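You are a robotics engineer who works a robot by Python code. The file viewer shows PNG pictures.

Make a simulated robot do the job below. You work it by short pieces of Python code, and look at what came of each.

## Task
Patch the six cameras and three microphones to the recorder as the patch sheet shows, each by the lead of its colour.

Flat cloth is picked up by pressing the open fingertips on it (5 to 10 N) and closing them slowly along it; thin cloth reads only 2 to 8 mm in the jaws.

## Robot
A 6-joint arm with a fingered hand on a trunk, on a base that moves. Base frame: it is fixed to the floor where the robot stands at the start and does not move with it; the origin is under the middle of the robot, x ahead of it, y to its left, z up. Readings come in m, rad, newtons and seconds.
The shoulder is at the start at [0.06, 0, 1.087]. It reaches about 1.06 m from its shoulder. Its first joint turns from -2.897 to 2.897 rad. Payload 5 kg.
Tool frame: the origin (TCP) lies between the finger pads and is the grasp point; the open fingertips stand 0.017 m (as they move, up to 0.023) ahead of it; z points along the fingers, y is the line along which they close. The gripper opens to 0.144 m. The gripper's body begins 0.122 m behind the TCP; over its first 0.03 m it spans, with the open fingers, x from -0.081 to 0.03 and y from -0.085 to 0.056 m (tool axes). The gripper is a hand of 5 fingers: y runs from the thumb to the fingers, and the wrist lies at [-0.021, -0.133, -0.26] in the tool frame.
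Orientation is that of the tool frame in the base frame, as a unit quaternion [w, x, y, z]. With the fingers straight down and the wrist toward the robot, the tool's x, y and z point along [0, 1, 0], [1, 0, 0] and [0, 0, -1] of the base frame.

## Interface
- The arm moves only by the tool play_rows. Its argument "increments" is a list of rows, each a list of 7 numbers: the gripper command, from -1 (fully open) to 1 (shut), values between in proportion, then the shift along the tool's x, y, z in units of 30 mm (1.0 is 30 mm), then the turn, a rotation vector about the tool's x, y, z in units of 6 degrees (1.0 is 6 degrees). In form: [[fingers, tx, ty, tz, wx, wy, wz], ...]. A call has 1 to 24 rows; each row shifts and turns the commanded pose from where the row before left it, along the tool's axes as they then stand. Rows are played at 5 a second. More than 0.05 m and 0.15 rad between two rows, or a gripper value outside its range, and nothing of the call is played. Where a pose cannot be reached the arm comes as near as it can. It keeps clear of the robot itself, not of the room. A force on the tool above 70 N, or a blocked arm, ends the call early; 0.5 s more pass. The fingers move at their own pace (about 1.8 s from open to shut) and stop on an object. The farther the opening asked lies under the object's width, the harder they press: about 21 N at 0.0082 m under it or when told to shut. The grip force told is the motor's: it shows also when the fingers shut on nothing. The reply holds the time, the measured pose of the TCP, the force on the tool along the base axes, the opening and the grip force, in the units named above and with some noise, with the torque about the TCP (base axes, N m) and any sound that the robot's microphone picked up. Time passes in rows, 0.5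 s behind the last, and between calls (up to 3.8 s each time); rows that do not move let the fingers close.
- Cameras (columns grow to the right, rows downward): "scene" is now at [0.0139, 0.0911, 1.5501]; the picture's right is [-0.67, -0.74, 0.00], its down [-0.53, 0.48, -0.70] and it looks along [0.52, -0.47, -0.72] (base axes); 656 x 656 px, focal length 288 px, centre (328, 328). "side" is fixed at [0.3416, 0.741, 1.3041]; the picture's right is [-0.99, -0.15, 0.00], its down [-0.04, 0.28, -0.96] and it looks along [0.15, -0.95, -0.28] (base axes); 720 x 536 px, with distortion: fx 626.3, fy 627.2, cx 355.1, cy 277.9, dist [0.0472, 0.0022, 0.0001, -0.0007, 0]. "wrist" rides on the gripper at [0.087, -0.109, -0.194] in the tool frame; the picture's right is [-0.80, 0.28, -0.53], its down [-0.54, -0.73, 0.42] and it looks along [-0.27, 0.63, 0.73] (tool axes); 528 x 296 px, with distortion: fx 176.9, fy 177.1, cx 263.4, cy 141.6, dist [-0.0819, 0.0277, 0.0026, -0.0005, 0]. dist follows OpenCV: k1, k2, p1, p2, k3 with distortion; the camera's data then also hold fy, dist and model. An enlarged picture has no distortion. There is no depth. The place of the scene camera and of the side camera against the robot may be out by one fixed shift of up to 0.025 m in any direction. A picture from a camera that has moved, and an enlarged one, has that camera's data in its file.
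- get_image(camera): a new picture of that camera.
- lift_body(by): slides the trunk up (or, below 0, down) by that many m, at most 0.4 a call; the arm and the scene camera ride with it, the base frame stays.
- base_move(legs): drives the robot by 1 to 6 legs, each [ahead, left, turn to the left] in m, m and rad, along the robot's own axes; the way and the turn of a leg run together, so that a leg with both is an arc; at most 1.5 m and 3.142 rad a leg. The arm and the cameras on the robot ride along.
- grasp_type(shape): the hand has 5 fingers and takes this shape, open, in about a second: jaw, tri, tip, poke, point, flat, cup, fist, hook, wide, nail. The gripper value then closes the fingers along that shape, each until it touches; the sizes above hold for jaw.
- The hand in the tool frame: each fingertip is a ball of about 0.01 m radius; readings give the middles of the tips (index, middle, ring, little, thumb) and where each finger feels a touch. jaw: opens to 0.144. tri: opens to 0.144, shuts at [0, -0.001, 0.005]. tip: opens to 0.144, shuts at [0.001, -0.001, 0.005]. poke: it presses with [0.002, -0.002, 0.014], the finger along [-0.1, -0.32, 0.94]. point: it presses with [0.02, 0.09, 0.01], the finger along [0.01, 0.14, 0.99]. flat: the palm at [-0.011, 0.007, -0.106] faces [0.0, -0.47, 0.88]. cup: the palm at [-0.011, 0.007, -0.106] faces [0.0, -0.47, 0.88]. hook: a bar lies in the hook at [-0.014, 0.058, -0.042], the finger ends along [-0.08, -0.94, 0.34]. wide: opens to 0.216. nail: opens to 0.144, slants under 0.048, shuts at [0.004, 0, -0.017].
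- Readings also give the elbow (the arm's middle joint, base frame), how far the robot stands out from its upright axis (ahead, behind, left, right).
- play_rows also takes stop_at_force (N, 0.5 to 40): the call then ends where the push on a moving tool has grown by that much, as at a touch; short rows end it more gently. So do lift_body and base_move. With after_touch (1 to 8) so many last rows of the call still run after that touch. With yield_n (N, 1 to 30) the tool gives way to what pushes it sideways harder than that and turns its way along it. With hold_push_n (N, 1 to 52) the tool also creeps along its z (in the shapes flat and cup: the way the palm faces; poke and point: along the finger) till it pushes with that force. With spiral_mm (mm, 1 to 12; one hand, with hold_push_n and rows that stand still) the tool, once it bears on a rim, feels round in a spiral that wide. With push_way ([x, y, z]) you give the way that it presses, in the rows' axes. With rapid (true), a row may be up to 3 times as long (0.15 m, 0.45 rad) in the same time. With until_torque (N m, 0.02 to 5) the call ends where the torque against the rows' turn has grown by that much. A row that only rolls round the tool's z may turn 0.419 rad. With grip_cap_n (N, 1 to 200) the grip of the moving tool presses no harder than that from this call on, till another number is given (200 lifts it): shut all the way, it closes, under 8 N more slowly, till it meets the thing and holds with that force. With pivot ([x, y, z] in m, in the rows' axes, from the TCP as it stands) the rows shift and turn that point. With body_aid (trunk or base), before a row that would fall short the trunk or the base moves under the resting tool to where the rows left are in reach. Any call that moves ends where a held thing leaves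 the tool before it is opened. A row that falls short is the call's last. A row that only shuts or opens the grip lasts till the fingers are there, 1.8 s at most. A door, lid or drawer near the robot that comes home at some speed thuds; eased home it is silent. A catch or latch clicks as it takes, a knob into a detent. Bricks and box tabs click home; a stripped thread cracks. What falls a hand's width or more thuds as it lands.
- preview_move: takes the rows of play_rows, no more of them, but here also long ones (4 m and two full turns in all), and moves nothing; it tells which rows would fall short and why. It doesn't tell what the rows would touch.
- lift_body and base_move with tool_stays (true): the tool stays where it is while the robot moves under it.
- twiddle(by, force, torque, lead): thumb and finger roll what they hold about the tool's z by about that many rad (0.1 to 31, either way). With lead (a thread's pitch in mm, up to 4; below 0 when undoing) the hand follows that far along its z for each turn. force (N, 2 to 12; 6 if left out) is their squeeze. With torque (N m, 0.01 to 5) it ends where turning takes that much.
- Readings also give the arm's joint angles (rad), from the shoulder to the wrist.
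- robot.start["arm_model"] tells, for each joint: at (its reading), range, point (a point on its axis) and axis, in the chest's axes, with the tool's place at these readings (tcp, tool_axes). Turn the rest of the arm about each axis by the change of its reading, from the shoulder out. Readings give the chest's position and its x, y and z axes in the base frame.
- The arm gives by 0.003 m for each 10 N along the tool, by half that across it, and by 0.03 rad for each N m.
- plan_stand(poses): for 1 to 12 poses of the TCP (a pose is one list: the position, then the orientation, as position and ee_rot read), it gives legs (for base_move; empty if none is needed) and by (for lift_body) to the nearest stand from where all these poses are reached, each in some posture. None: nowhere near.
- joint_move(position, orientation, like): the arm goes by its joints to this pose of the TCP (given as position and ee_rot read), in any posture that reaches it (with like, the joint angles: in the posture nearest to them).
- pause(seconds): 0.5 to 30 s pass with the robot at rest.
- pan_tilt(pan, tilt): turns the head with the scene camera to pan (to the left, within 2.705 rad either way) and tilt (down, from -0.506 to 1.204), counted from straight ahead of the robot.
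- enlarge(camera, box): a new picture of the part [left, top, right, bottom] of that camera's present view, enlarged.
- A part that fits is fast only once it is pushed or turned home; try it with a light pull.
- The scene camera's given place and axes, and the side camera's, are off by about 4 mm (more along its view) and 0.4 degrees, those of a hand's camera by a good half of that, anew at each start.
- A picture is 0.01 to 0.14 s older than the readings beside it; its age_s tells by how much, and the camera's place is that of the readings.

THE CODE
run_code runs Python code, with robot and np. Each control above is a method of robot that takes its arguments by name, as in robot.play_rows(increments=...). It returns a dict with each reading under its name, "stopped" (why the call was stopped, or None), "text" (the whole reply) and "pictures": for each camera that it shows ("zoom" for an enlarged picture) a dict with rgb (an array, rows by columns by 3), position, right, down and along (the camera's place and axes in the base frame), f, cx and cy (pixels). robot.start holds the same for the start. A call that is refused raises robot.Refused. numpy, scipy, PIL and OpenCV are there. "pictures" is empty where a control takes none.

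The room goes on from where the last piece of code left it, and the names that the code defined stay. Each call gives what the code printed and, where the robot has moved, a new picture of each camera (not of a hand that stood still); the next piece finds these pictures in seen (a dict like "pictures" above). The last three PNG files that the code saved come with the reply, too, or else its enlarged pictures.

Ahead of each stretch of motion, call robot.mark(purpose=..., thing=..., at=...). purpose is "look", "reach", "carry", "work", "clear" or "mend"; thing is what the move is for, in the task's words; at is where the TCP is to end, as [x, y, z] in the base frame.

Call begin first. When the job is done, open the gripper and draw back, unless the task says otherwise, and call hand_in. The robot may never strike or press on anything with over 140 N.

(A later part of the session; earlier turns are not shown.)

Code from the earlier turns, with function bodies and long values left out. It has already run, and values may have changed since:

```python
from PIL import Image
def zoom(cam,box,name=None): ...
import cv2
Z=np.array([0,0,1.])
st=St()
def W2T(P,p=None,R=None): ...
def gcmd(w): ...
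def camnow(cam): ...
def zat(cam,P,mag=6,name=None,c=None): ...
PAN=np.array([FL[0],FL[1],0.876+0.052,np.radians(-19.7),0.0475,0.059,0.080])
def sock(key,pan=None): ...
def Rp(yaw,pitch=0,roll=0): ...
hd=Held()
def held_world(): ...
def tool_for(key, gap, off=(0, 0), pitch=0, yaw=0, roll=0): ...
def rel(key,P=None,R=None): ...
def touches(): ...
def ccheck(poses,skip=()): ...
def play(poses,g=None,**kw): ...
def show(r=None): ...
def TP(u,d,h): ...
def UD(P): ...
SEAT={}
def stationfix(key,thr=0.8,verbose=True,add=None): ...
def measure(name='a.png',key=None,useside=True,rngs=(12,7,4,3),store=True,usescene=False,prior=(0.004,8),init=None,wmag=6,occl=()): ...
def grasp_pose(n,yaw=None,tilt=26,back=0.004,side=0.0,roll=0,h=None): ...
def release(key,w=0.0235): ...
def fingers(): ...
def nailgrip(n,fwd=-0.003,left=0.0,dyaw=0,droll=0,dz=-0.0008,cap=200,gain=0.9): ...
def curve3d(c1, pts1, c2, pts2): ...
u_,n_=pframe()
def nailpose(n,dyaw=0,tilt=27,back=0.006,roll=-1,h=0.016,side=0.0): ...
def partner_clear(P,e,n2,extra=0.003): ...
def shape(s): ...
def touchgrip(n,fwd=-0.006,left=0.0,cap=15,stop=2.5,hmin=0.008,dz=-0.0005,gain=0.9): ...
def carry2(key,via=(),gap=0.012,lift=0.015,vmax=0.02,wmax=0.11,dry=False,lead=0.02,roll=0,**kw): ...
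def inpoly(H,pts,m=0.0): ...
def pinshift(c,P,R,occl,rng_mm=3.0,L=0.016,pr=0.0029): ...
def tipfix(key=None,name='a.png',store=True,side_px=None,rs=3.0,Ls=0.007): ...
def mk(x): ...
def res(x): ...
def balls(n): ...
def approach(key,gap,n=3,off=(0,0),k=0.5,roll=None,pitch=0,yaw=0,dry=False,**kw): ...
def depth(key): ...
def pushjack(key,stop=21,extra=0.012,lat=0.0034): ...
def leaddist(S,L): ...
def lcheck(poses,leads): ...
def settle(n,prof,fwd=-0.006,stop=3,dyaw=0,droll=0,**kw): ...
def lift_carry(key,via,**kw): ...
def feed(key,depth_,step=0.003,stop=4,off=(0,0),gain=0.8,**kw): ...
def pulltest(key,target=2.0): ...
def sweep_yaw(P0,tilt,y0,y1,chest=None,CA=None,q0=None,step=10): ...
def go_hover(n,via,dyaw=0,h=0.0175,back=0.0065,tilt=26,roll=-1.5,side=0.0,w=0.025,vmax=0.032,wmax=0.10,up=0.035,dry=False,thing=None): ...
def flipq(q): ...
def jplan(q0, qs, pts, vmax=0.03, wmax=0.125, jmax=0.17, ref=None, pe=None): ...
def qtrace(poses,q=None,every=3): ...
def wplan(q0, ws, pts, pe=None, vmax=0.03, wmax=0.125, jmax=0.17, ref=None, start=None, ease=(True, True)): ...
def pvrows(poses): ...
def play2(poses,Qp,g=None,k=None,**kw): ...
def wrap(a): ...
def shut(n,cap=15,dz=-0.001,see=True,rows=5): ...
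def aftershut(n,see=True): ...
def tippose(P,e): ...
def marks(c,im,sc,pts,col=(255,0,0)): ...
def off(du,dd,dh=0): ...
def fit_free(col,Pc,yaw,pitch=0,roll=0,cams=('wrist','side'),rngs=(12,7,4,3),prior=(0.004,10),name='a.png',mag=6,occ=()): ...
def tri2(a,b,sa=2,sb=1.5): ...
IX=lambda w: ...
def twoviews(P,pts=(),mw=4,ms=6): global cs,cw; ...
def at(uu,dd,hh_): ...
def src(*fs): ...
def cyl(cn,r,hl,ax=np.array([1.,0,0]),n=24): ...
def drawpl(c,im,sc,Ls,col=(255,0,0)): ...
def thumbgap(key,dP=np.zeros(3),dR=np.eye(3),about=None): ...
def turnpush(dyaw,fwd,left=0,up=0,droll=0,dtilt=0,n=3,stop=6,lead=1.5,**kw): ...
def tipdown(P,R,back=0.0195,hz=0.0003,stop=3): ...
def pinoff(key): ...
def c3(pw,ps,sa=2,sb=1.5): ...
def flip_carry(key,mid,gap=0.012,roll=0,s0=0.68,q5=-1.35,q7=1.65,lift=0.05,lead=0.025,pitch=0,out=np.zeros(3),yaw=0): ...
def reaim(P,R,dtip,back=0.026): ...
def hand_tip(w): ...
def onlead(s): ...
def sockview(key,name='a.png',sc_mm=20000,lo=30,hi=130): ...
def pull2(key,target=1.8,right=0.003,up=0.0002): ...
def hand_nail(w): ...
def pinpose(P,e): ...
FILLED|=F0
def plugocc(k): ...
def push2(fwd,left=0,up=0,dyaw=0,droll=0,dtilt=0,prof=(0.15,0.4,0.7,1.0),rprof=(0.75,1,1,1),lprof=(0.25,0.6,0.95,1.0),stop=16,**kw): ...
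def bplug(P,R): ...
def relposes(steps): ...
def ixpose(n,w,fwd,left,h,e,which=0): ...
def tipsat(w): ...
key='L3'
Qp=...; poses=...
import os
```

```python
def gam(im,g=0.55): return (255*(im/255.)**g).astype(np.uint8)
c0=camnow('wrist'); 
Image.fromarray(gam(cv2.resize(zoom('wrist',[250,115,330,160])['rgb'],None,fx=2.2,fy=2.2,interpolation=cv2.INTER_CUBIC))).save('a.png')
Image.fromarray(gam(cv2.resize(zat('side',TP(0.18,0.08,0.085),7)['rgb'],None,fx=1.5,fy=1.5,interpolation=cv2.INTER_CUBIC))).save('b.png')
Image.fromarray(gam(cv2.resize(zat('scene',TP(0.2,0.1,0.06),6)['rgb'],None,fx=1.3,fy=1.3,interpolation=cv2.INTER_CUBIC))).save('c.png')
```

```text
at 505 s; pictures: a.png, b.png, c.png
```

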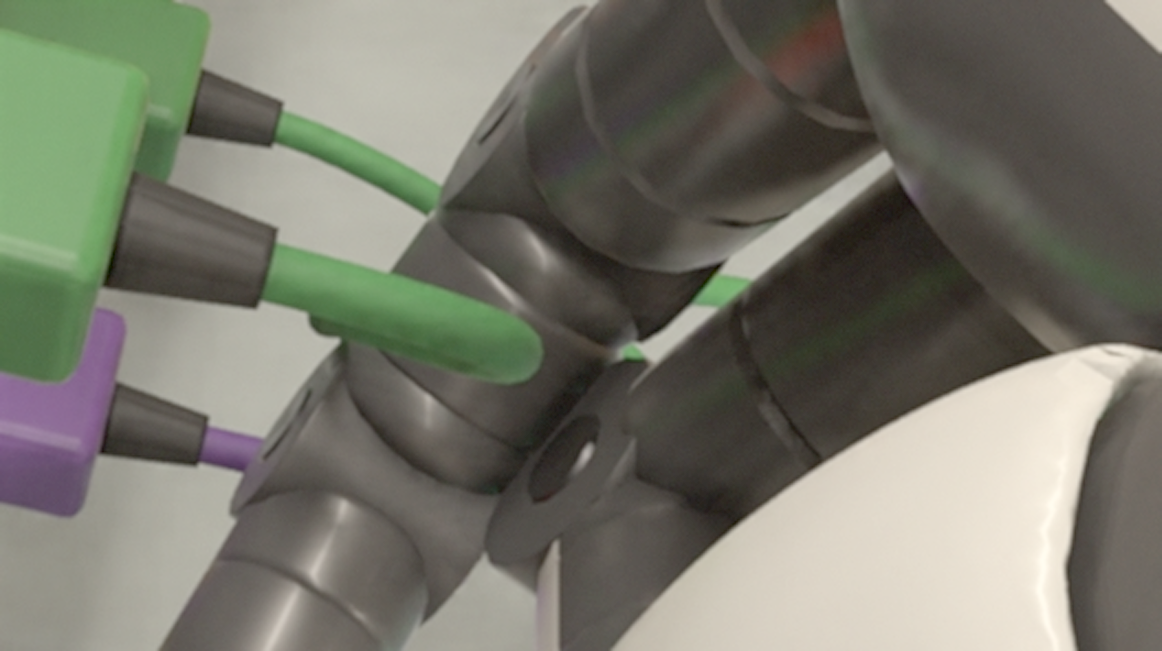

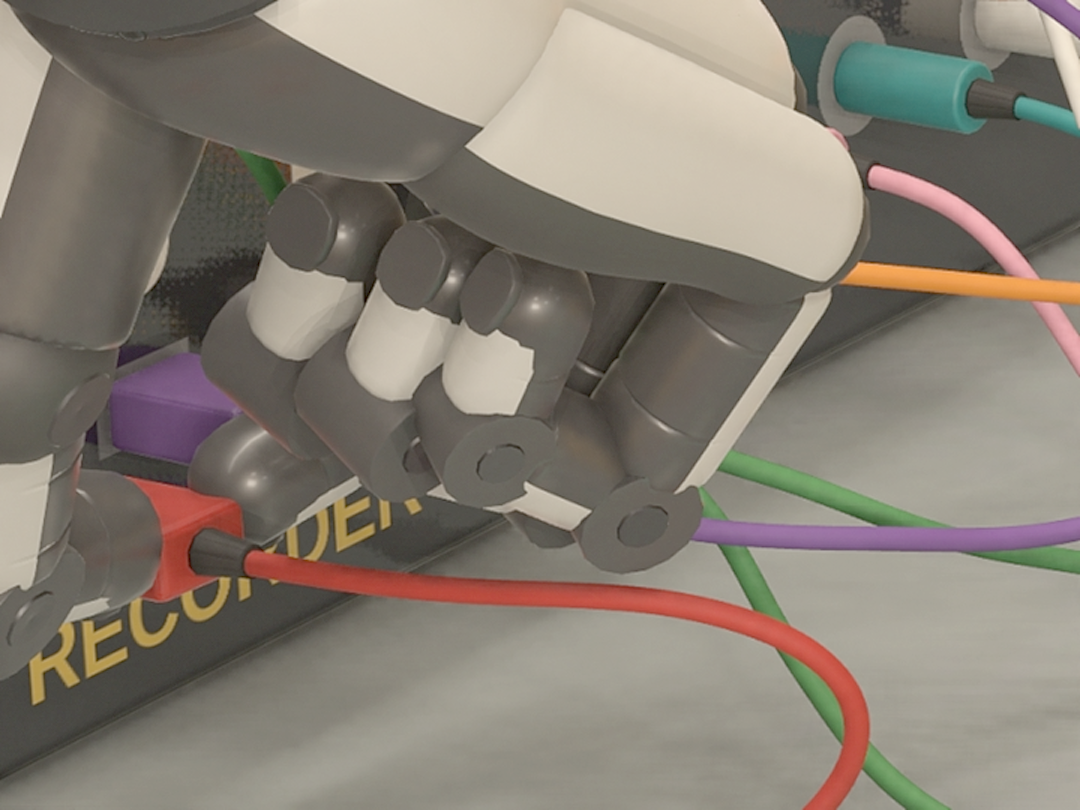

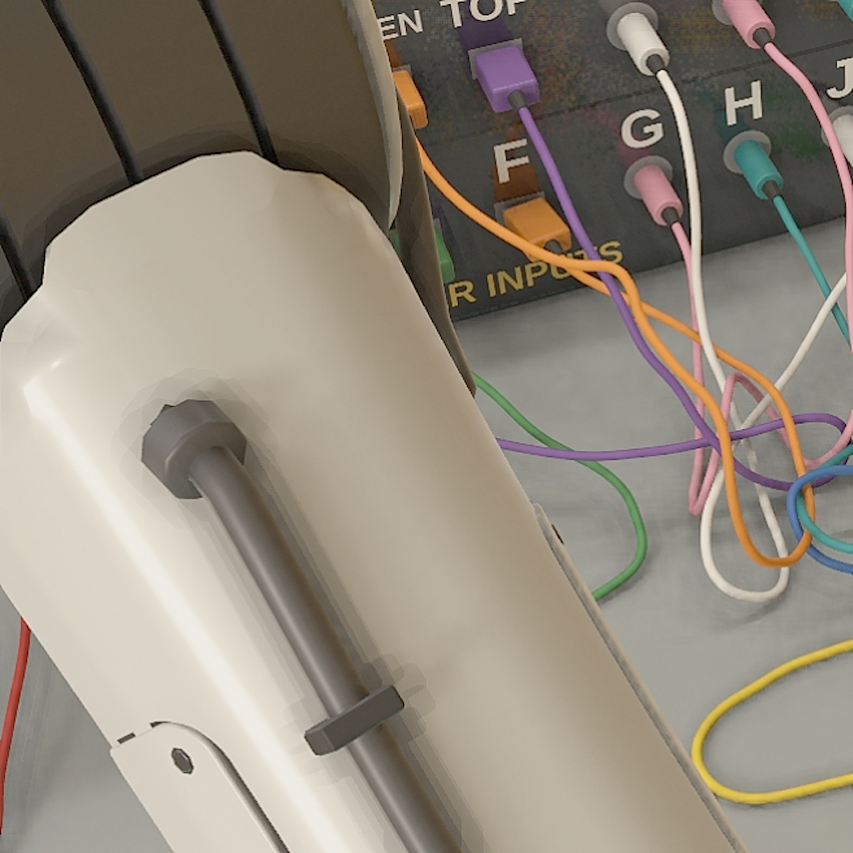

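```python
robot.mark(purpose='work',thing='red plug into input C',at=list(tool_for(key,-0.01)[0]))
r=approach(key,0.0025,n=4,yaw=-1.0,roll=-1.0,k=0.7,grip_cap_n=200)
P,R=measure(key=key,prior=(0.003,4)); touches()
Image.fromarray(gam(cv2.resize(zoom('wrist',[225,105,325,185])['rgb'],None,fx=2,fy=2,interpolation=cv2.INTER_CUBIC),0.7)).save('b.png')
```

```text
seated: [-21.9  25.2  -4.3] rows 1, box 9 mm (row 0, ball 0), plugs 1 mm (row 0, ball 11), table 51, joint step 0.12, ik err 0.0000, q [-0.01  0.75  0.    1.42 -1.32  1.35  2.24]
t 506.7 p [ 0.7367 -0.176   0.9049] eul [-21.7  25.4  -4.6] | off cmd (in,right,up) 0.2 1.3 0.5 | F back 0.4 right -0.4 up 0.3 | open 0.0125 grip 9.2
  tips [0.0042, 0.0156, -0.0149] [0.0028, -0.0206, -0.0175] touch [[0.0028, 0.009, -0.0141], None, None, None, [0.0033, -0.0109, -0.0162]] q [-0.021  0.707  1.491 -1.325  1.333  2.279]
station fix [ 0.5 -2.8 -0.6  4.1 -1.8  2.1] [] [('L4', 55), ('L5', 33)]
plug in tool [20.7 -1.1 -0.9] ypr in grip [4.  1.6 2.8] pts [72, 47] err mm 0.07 wrist shift [0.5 0.1 0.1]
tip vs L3: right 1.4 up -0.3 gap 1.8 mm | yaw -0.7 pitch -0.3 roll -1.2
 finger 0 in plug frame: touch [-22.5  -8.3   4.7] ball [-22.  -14.9   6.3]
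 finger 4 in plug frame: touch [-21.6  11.7   5.8] ball [-21.9  21.5   6.2]
at 507 s; pictures: scene, wrist, side, a.png, b.png
```

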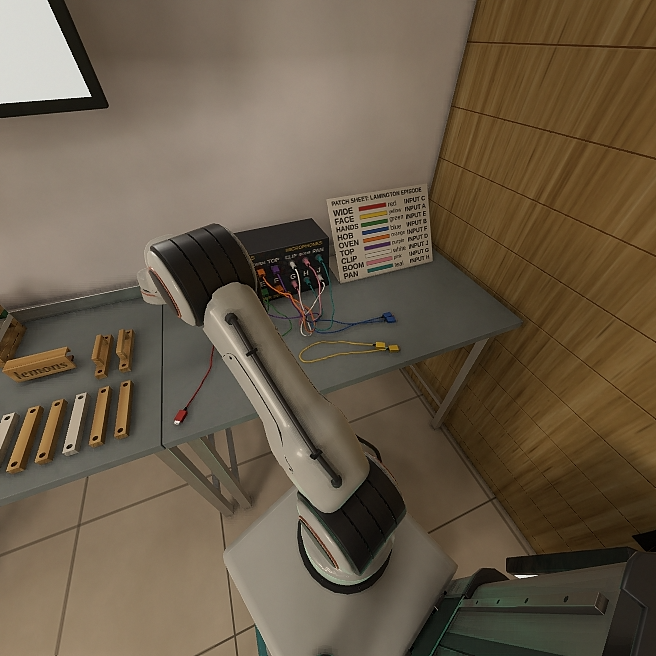

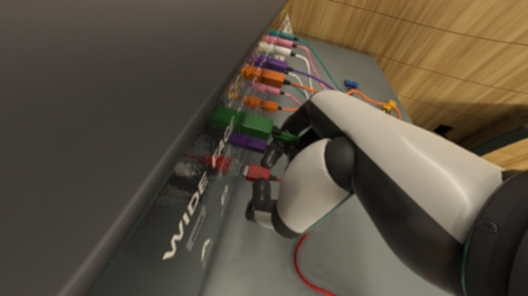

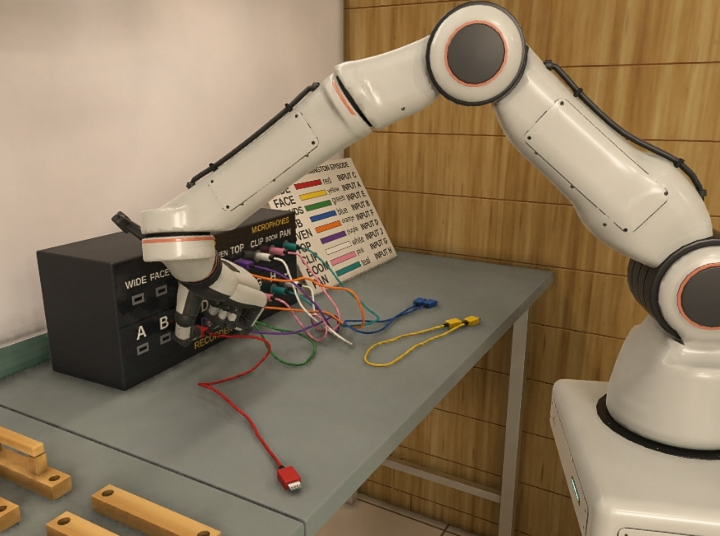

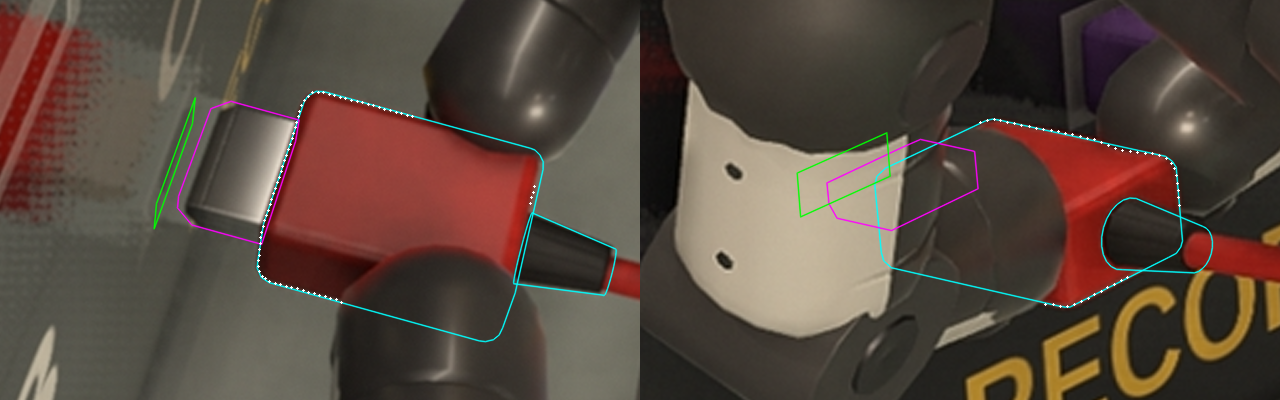

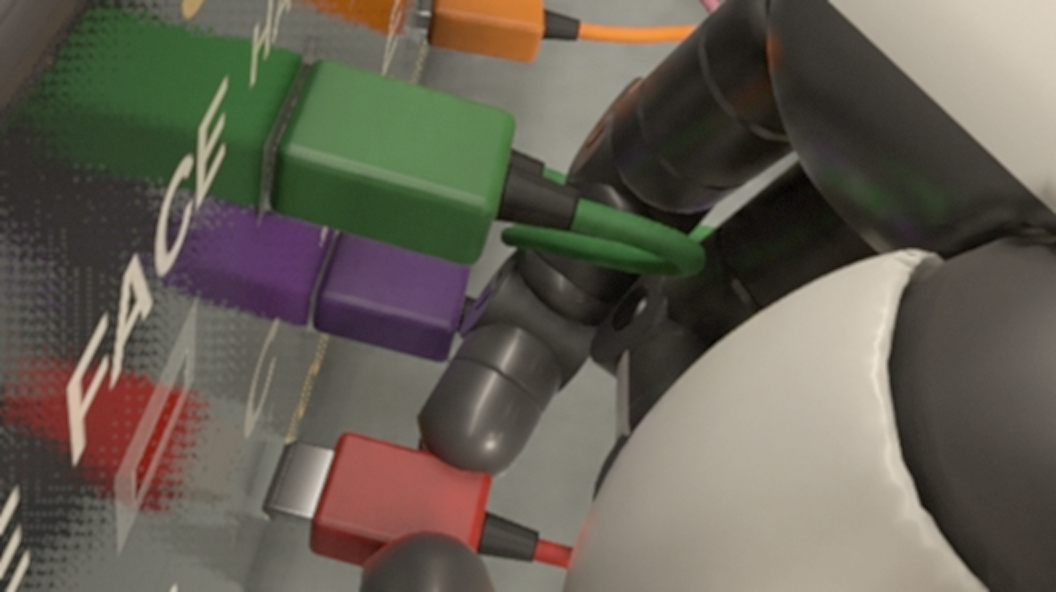

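```python
HW=held_world()
P,R=measure(key=None,prior=(0.003,4),init=HW,store=False,name='b.png'); rel(key,P,R)
sv=SEAT.pop('L5')
try:
    P,R=measure(key=key,prior=(0.003,4),init=HW,store=False,name='a.png')
finally: SEAT['L5']=sv
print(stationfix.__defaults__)
Image.fromarray(gam(cv2.resize(zat('wrist',sock(key)-n_*0.008,10)['rgb'],None,fx=2,fy=2,interpolation=cv2.INTER_CUBIC),0.7)).save('c.png')
```

```text
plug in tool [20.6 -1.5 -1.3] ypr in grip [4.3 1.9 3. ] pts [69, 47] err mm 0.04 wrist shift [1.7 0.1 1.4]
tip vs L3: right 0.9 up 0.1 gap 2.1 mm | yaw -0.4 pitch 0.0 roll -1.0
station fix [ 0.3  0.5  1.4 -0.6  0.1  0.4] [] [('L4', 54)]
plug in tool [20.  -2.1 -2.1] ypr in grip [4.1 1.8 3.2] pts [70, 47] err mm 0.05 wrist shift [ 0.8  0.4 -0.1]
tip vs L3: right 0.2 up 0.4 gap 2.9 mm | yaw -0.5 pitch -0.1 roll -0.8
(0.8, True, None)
at 507 s; pictures: b.png, a.png, c.png
```

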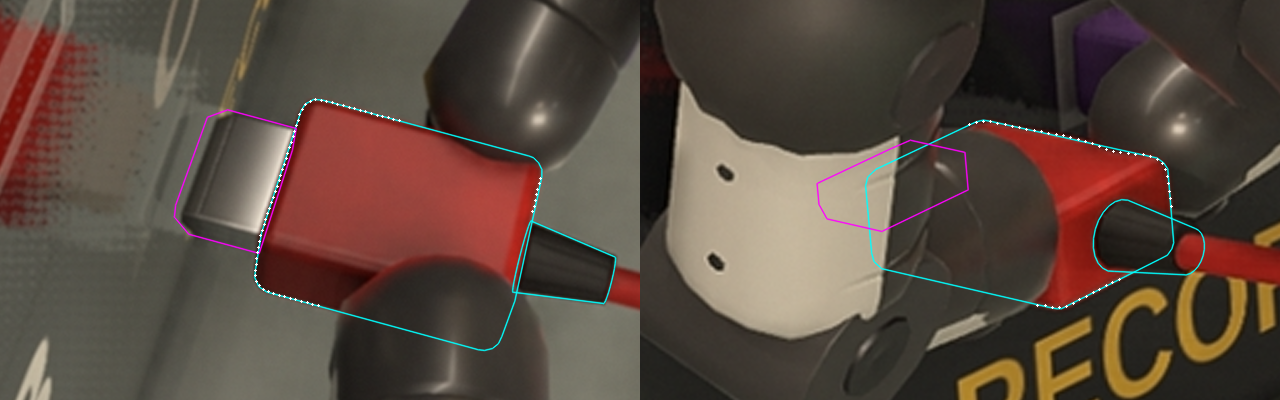

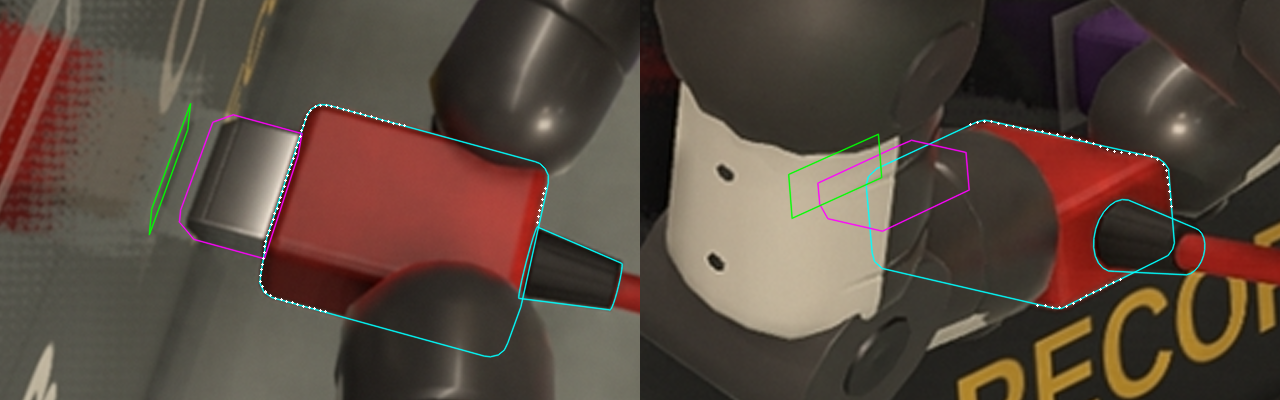

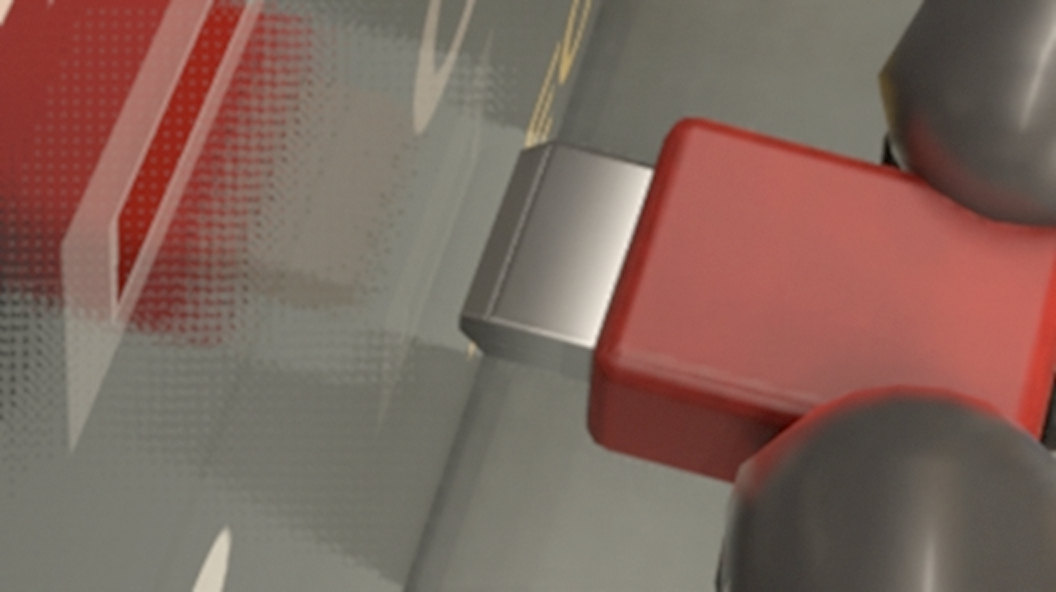

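```python
hd.p=W2T(P+u_*0.0003+n_*0.0003); hd.R=st.R.T@R
poses=relposes([(0.8,-0.5,-0.3),(2.6,-0.5,-0.3),(4.8,-0.5,-0.3),(7.2,-0.7,-0.3),(9.6,-0.9,-0.3)])
r=play(poses,stop_at_force=9); show()
def meas2(key,drop=(),**kw):
    sv={k:SEAT.pop(k) for k in drop if k in SEAT}
    try: return measure(key=key,**kw)
    finally: SEAT.update(sv)
P,R=meas2(key,['L5'],prior=(0.003,4)); touches()
Image.fromarray(gam(cv2.resize(zoom('wrist',[225,105,325,185])['rgb'],None,fx=2,fy=2,interpolation=cv2.INTER_CUBIC),0.7)).save('b.png')
Image.fromarray(gam(cv2.resize(zat('side',sock(key)+u_*0.025-n_*0.03,10)['rgb'],None,fx=1.3,fy=1.3,interpolation=cv2.INTER_CUBIC),0.7)).save('c.png')
```

```text
STOPPED: stopped in row 5: the force on the tool changed by as much as was asked; the commanded pose now lies on the ro
t 508.5 p [ 0.743  -0.179   0.9055] eul [-21.7  25.4  -4.6] | off cmd (in,right,up) 1.4 1.0 0.5 | F back 3.8 right -0.8 up 2.1 | open 0.0123 grip 21.1
  tips [0.0042, 0.0156, -0.0149] [0.0026, -0.0193, -0.0174] touch [[0.0003, 0.009, -0.0119], None, None, None, [-0.0002, -0.0109, -0.0132]] q [-0.017  0.723  1.461 -1.325  1.34   2.267]
station fix [0.1 0.5 0.3 0.1 0.1 0.1] [] [('L4', 38)]
plug in tool [19.6 -3.  -2.1] ypr in grip [5.  1.6 3.2] pts [71, 45] err mm 0.05 wrist shift [0.5 0.2 0.1]
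tip vs L3: right -0.1 up 0.8 gap -3.8 mm | yaw 0.3 pitch -0.3 roll -0.8
 finger 0 in plug frame: touch [-22.6 -10.    1.1] ball [-21.  -16.5   5.9]
 finger 4 in plug frame: touch [-21.9   9.9   0.9] ball [-20.4  18.5   5.4]
at 509 s; pictures: scene, wrist, side, a.png, b.png, c.png
```

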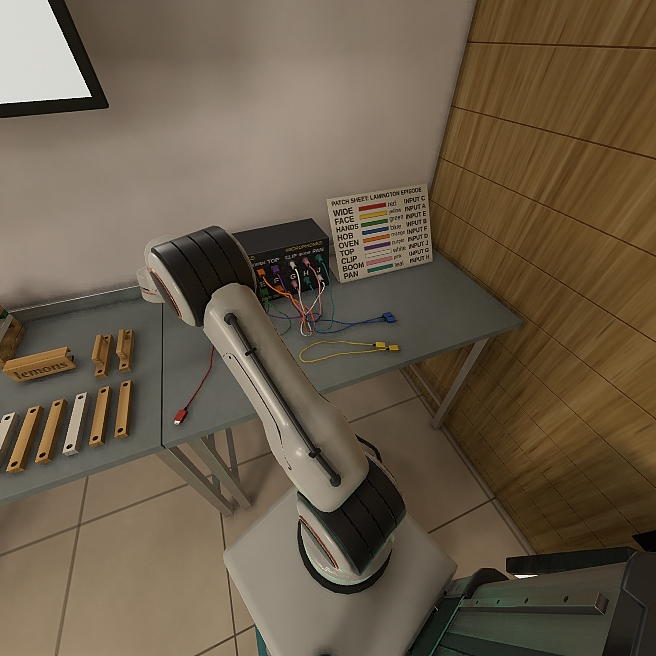

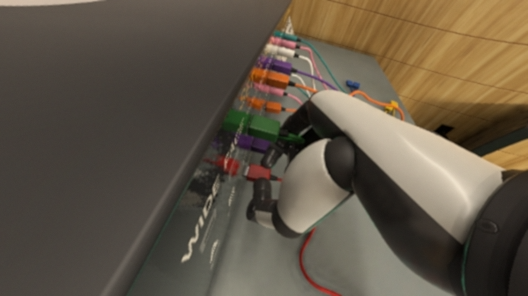

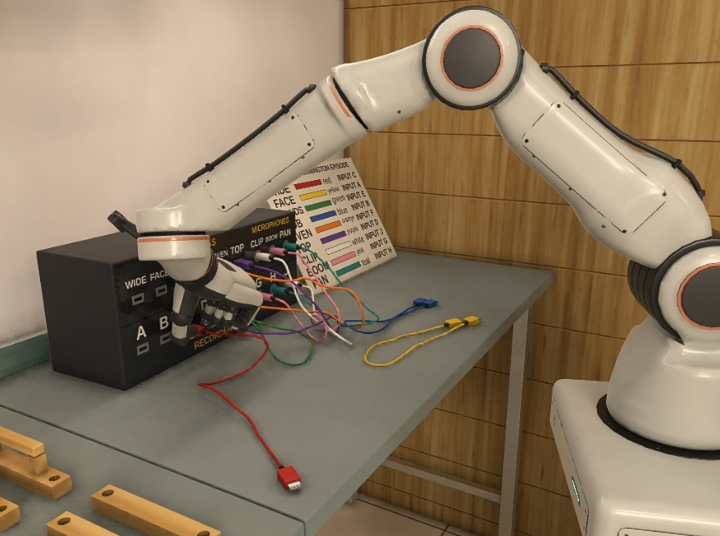

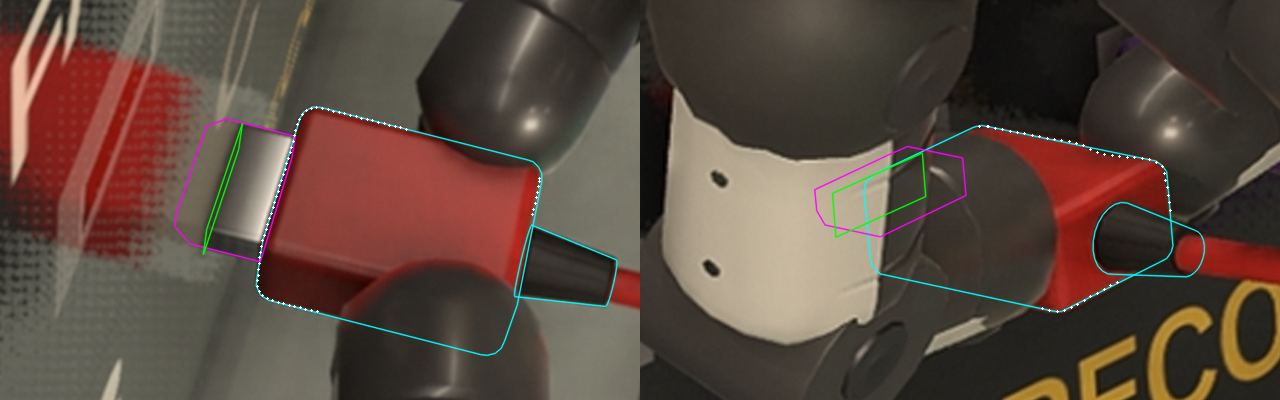

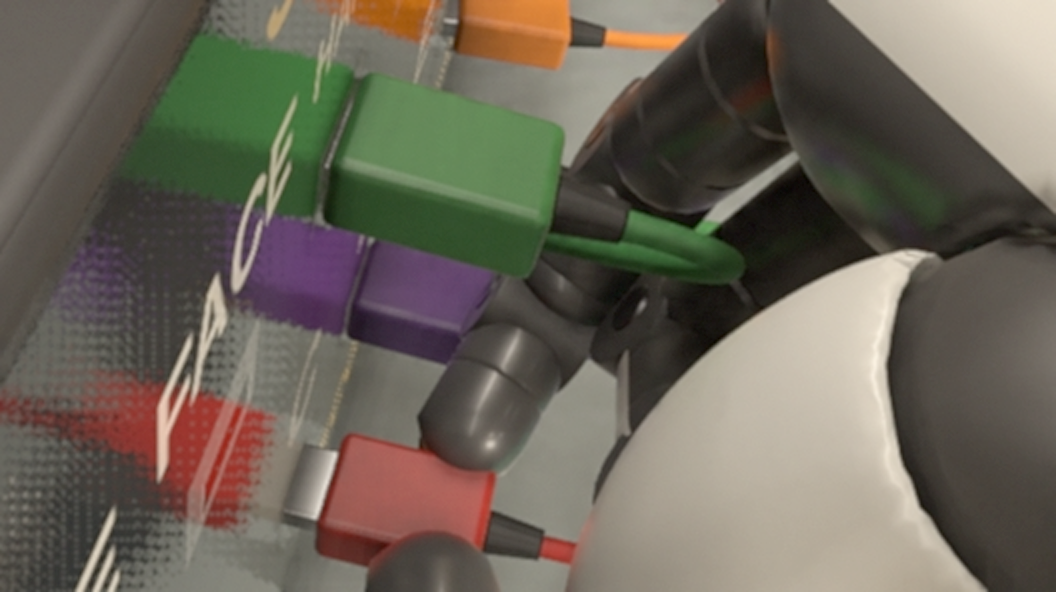

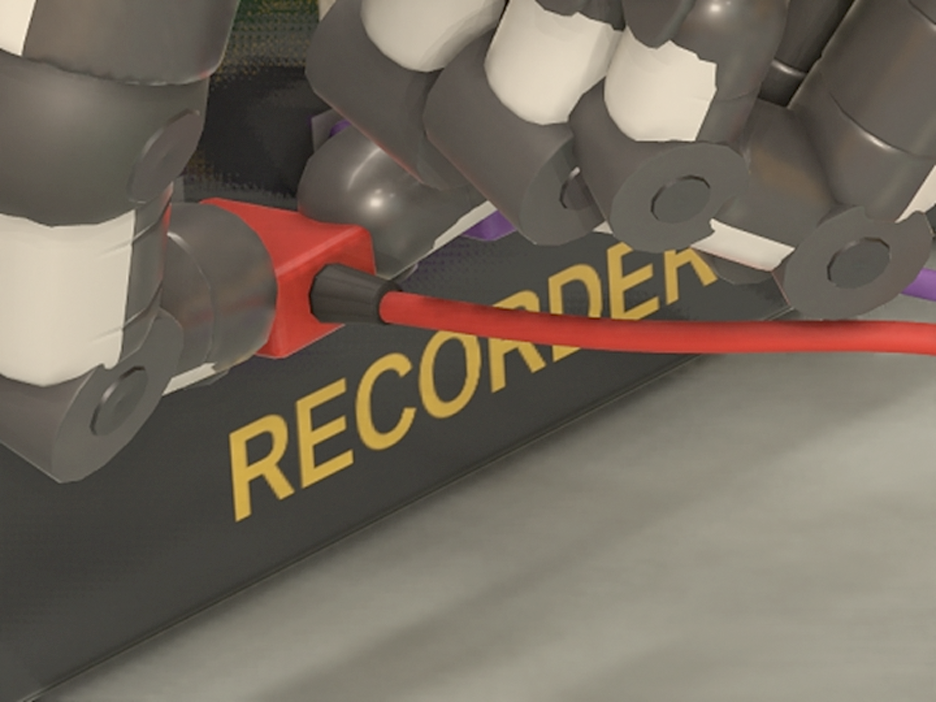

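```python
HW=(P,R); bplug(P,R)
poses=relposes([(-1.8,0,0.6),(-1.8,0,0.6),(-4,0.3,1.4),(-9,0.8,1.4),(-15,1.2,0,0,0,1),(-19.5,1.2,-1.8,0,0,2),(-20.5,1.2,-2.3,0,0,2.2),(-20.5,1.2,-2.3,0,0,2.2)])
robot.mark(purpose='work',thing='red plug into input C: fingertips behind its shoulders',at=list(poses[-1][0]))
r=play(poses,[1]+[gcmd(0.022)]*6+[gcmd(0.006)]); show()
P,R=meas2(key,['L5'],prior=(0.003,7),init=HW,store=False); bplug(P,R)
Image.fromarray(gam(cv2.resize(zoom('wrist',[215,105,315,195])['rgb'],None,fx=2,fy=2,interpolation=cv2.INTER_CUBIC),0.7)).save('b.png')
```

```text
ball 0 [-21.  -16.5   5.9] world [16.6 27.1  7.1]
  ball 4 [-20.4  18.5   5.4] world [-18.5  26.7   6.2]
t 512.1 p [ 0.723  -0.1709  0.9025] eul [-21.8  25.2  -2.5] | off cmd (in,right,up) 0.3 -0.7 -0.1 | F back -0.0 right 0.1 up -0.4 | open 0.0064 grip 0.0
  tips [0.0045, 0.0129, -0.0159] [0.0025, -0.0137, -0.0179] touch None q [-0.016  0.658  1.567 -1.295  1.269  2.316]
station fix [ 1.4  1.1  0.  -0.1 -0.6 -5.5] ['L1', 'L2', 'U1', 'U2'] [('L4', 48)]
plug in tool [39.1 -2.8  4.5] ypr in grip [5.3 2.1 0.2] pts [137, 0] err mm 0.05 wrist shift [0. 0. 0.]
tip vs L3: right 0.2 up 0.3 gap -2.6 mm | yaw 1.4 pitch 0.2 roll -1.8
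  ball 0 [-41.2 -11.9   4.1] world [13.3 48.4  4.6]
  ball 4 [-41.5  14.8   4.9] world [-13.5  49.2   4.5]
at 512 s; pictures: scene, wrist, side, a.png, b.png
```

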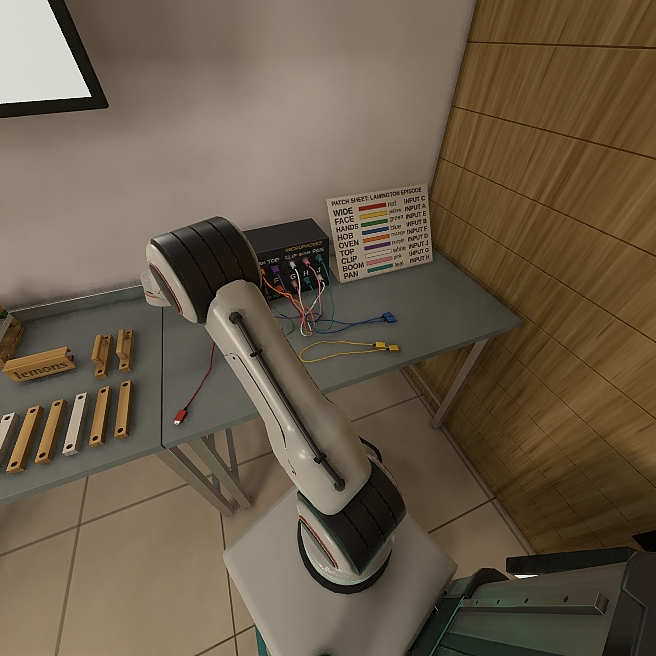

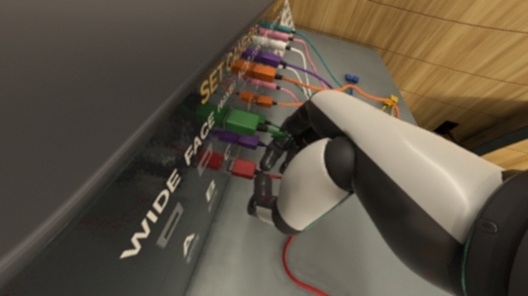

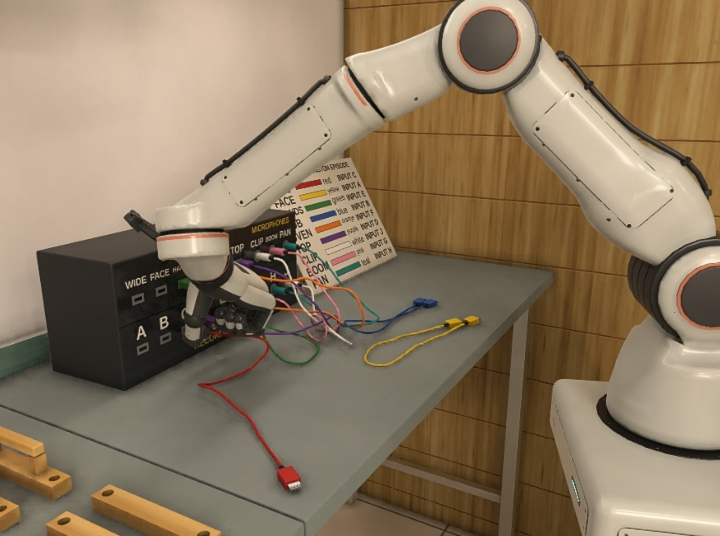

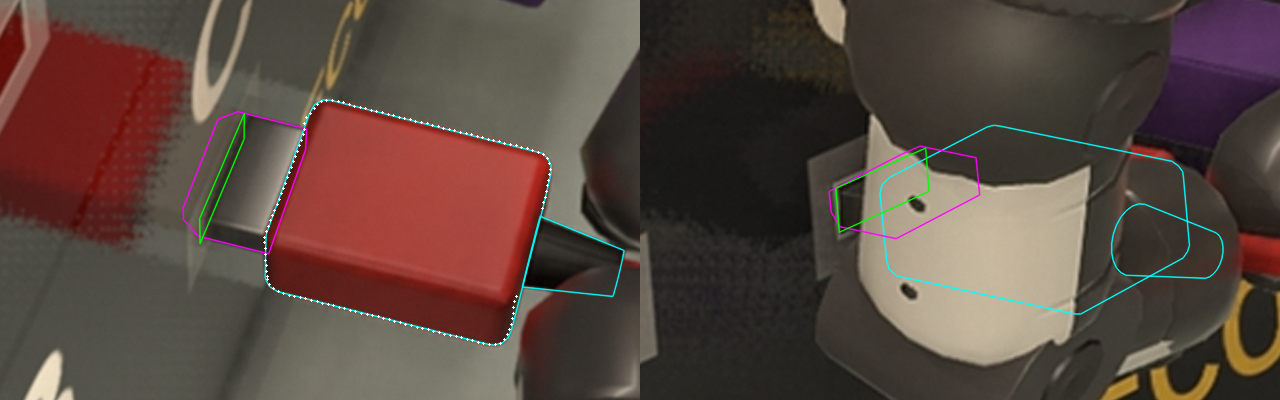

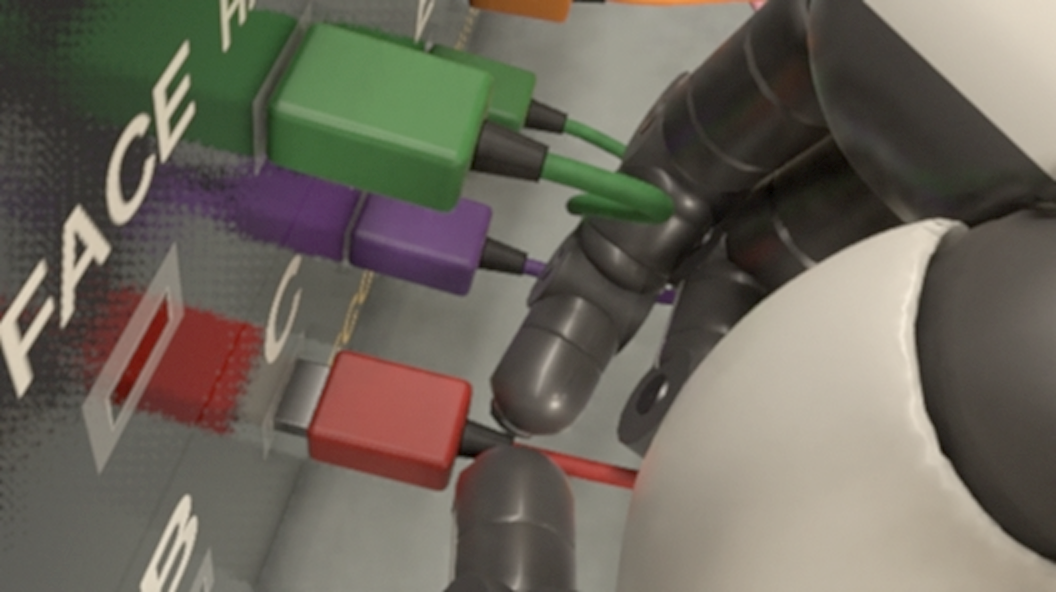

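```python
HW=(P,R)
poses=relposes([(2.0,0.8,0),(5,1.0,0),(8,1.0,0.2),(10.5,1.0,0.4),(12.5,1.1,0.6)])
r=play(poses,stop_at_force=15); show()
P,R=meas2(key,['L5'],prior=(0.003,8),init=(sock(key)-n_*0.005,Rp(np.degrees(PAN[3]),0,-1.5)),store=False); bplug(P,R)
```

```text
t 513.5 p [ 0.7301 -0.1754  0.9026] eul [-21.9  25.2  -2.5] | off cmd (in,right,up) -4.0 0.2 -0.6 | F back 12.6 right -1.0 up 0.0 | open 0.0063 grip 0.1
  tips [0.0037, 0.0142, -0.0159] [0.0016, -0.0147, -0.0176] touch [[0.0101, 0.0081, -0.0052], None, None, None, [0.0075, -0.0082, -0.0066]] q [-0.009  0.679  1.532 -1.293  1.278  2.299]
station fix [ 1.2  0.1  0.1  2.2  0.  -2.4] ['U1'] [('L4', 44)]
plug in tool [34.  -3.8  3.2] ypr in grip [7.7 3.2 1.3] pts [121, 0] err mm 0.03 wrist shift [0. 0. 0.]
tip vs L3: right 0.5 up -0.5 gap -5.6 mm | yaw 3.7 pitch 1.1 roll -0.7
  ball 0 [-37.5 -12.9   5.6] world [16.5 41.   4.4]
  ball 4 [-36.2  16.1   5.4] world [-12.5  41.7   3.9]
at 514 s; pictures: scene, wrist, side, a.png
```

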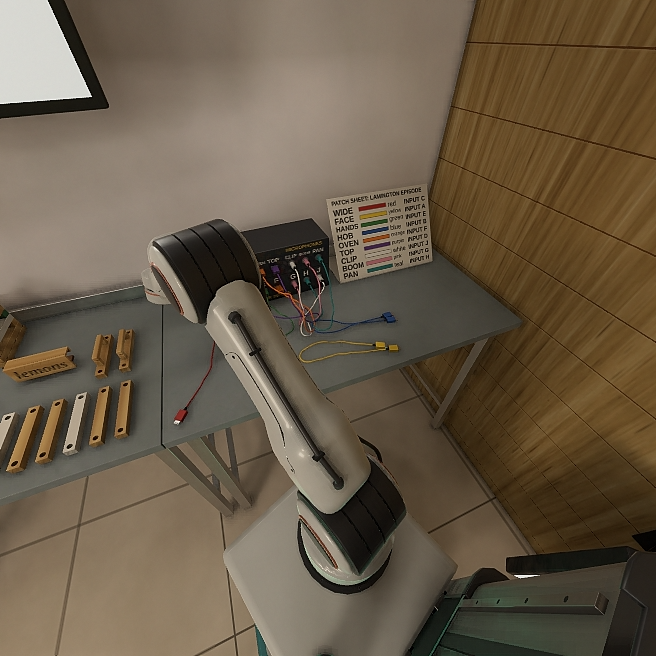

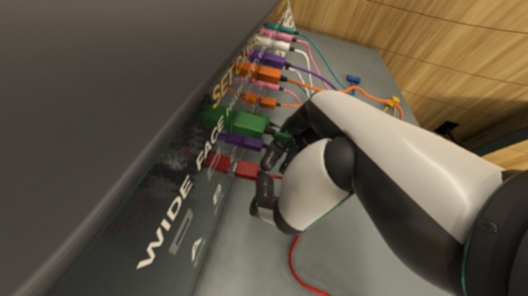

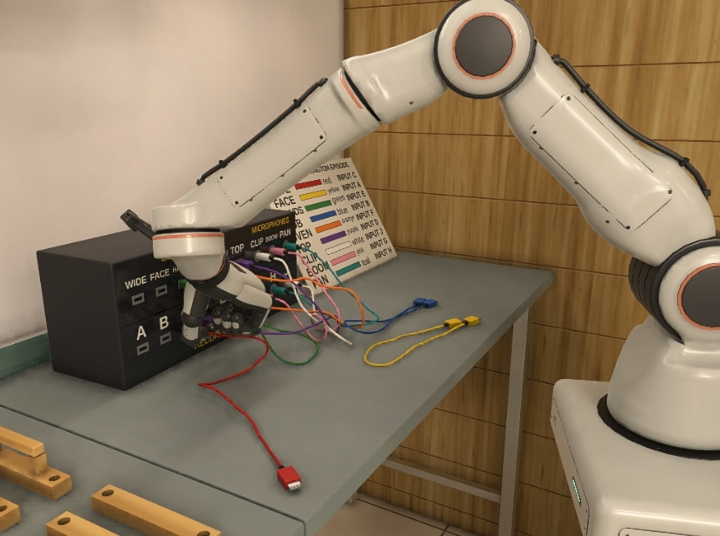

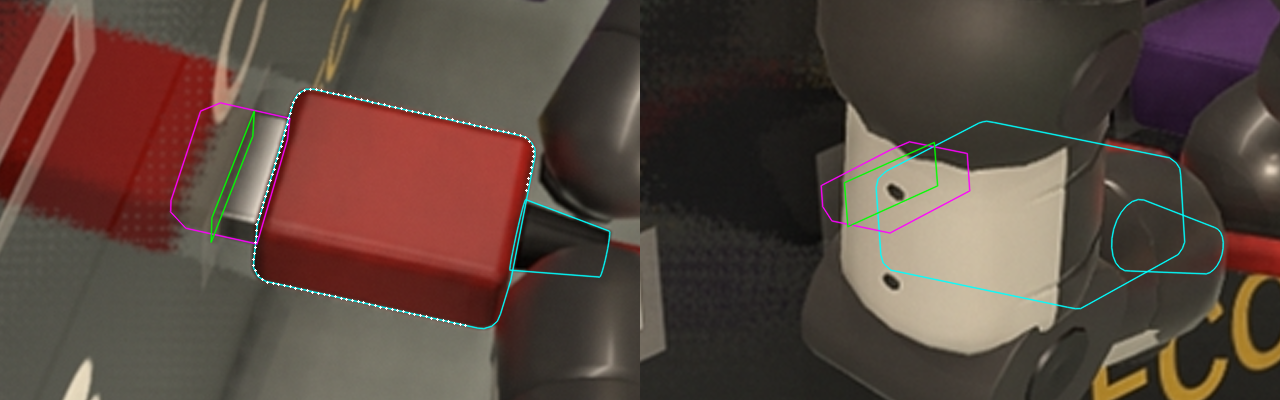

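```python
poses=relposes([(0.8,-1.4,0.3),(2.5,-2.1,0.5),(4.6,-2.4,0.6),(6.6,-2.6,0.7)])
r=play(poses,stop_at_force=12); show()
P,R=meas2(key,['L5'],prior=(0.003,8),init=(sock(key)-n_*0.001,Rp(np.degrees(PAN[3]),0,-0.5)),store=False); bplug(P,R)
```

```text
HEARD snap
t 514.8 p [ 0.7351 -0.1731  0.9036] eul [-21.7  25.3  -2.4] | off cmd (in,right,up) -6.6 -1.1 -0.3 | F back 19.6 right -1.2 up 0.6 | open 0.0066 grip 0.1
  tips [0.0036, 0.0141, -0.0154] [0.0016, -0.0147, -0.0176] touch [[0.0091, 0.0075, -0.0094], None, None, None, [0.0083, -0.0079, -0.0076]] q [-0.012  0.689  1.511 -1.292  1.285  2.286]
station fix [ 0.7  1.1  0.   3.   0.3 -4.1] ['U1'] [('L4', 39)]
plug in tool [33.7 -0.8  3.3] ypr in grip [ 0.9  3.8 -3.4] pts [72, 4] err mm 0.02 wrist shift [-0.1 -0.1  0.1]
tip vs L3: right 0.6 up 0.6 gap -9.2 mm | yaw -2.7 pitch 2.0 roll -5.5
  ball 0 [-35.2 -14.6   4.5] world [12.6 36.9  4.9]
  ball 4 [-37.5  14.1   7.4] world [-16.3  37.8   4.9]
at 515 s; pictures: scene, wrist, side, a.png
```

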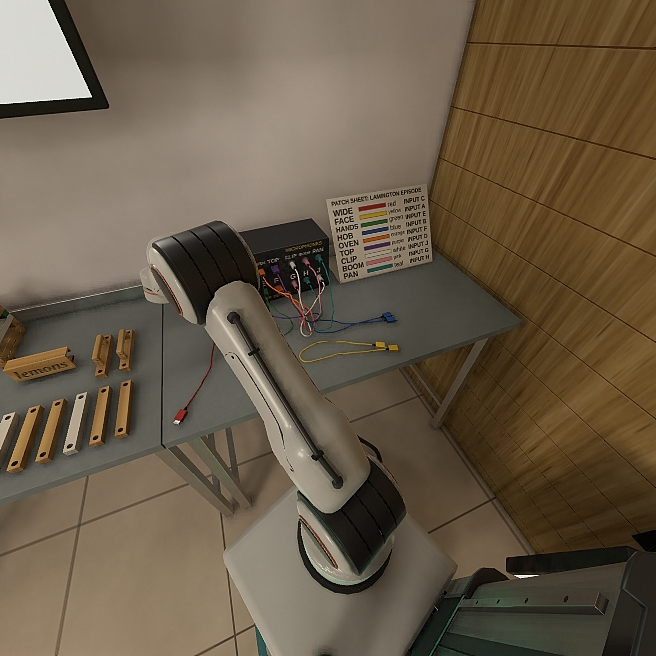

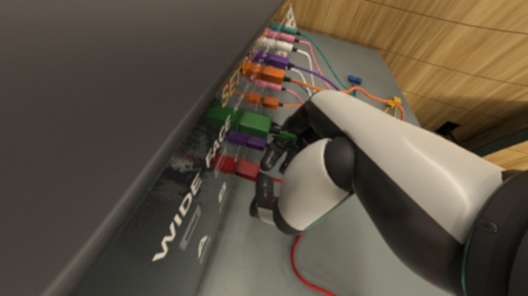

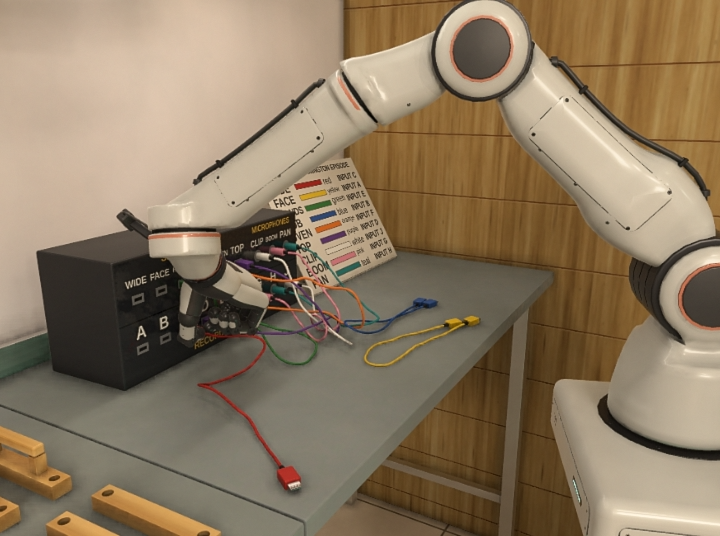

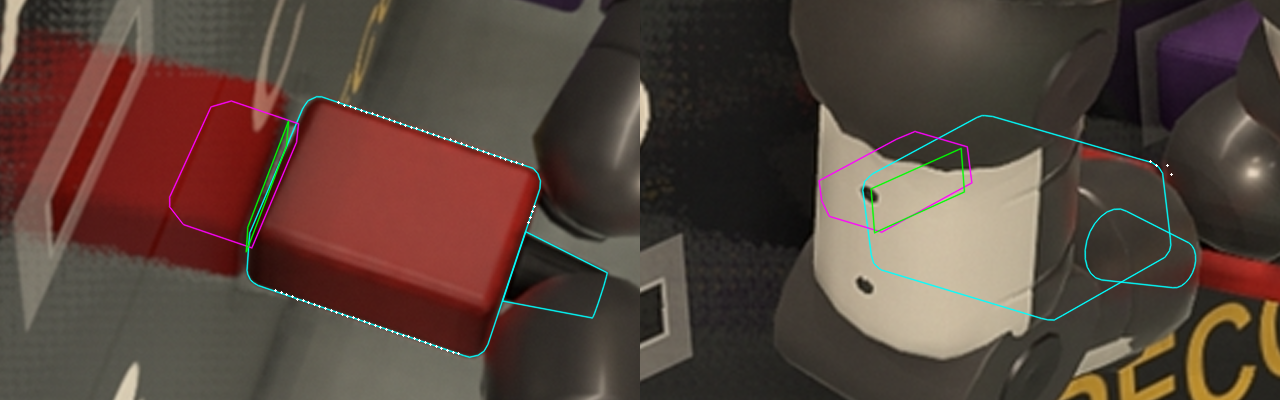

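```python
FILLED.add('L3')
poses=relposes([(-0.5,1.3,0),(-4,1.9,0),(-8.5,2.2,0),(-12,2.2,0.5),(-16,2.2,2)])
robot.mark(purpose='clear',thing='plug in input C',at=list(poses[-1][0]))
r=play(poses,[st.g]*3+[gcmd(0.022)]*2); show()
P,R=meas2(key,['L5'],prior=(0.003,4),init=(sock(key)-n_*0.0005,Rp(np.degrees(PAN[3]),0,-0.5)),store=False,useside=False,name='c.png')
Image.fromarray(gam(cv2.resize(zat('side',TP(0.39,0.18,0.03),7)['rgb'],None,fx=1.7,fy=1.7,interpolation=cv2.INTER_CUBIC),0.8)).save('a.png')
Image.fromarray(gam(cv2.resize(zat('scene',TP(0.42,0.18,0.03),7)['rgb'],None,fx=1.7,fy=1.7,interpolation=cv2.INTER_CUBIC),0.8)).save('b.png')
```

```text
t 516.3 p [ 0.7267 -0.1728  0.9051] eul [-21.7  25.4  -2.4] | off cmd (in,right,up) 1.3 -0.8 -0.8 | F back 0.9 right 0.3 up 0.4 | open 0.0272 grip 0.1
  tips [0.0031, 0.0252, -0.0165] [0.0091, -0.0251, -0.0164] touch None q [-0.014  0.661  1.553 -1.295  1.274  2.307]
station fix [ 1.3  0.4  1.3  0.8  0.5 -4.5] ['U1'] [('L4', 45)]
plug in tool [40.7 -3.7  8.4] ypr in grip [4.3 2.6 2.1] pts [89] err mm 0.02 wrist shift [-0.  0.  0.]
tip vs L3: right 0.3 up 0.2 gap -9.8 mm | yaw 0.6 pitch 0.8 roll 0.1
at 516 s; pictures: scene, wrist, side, c.png, a.png, b.png
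```

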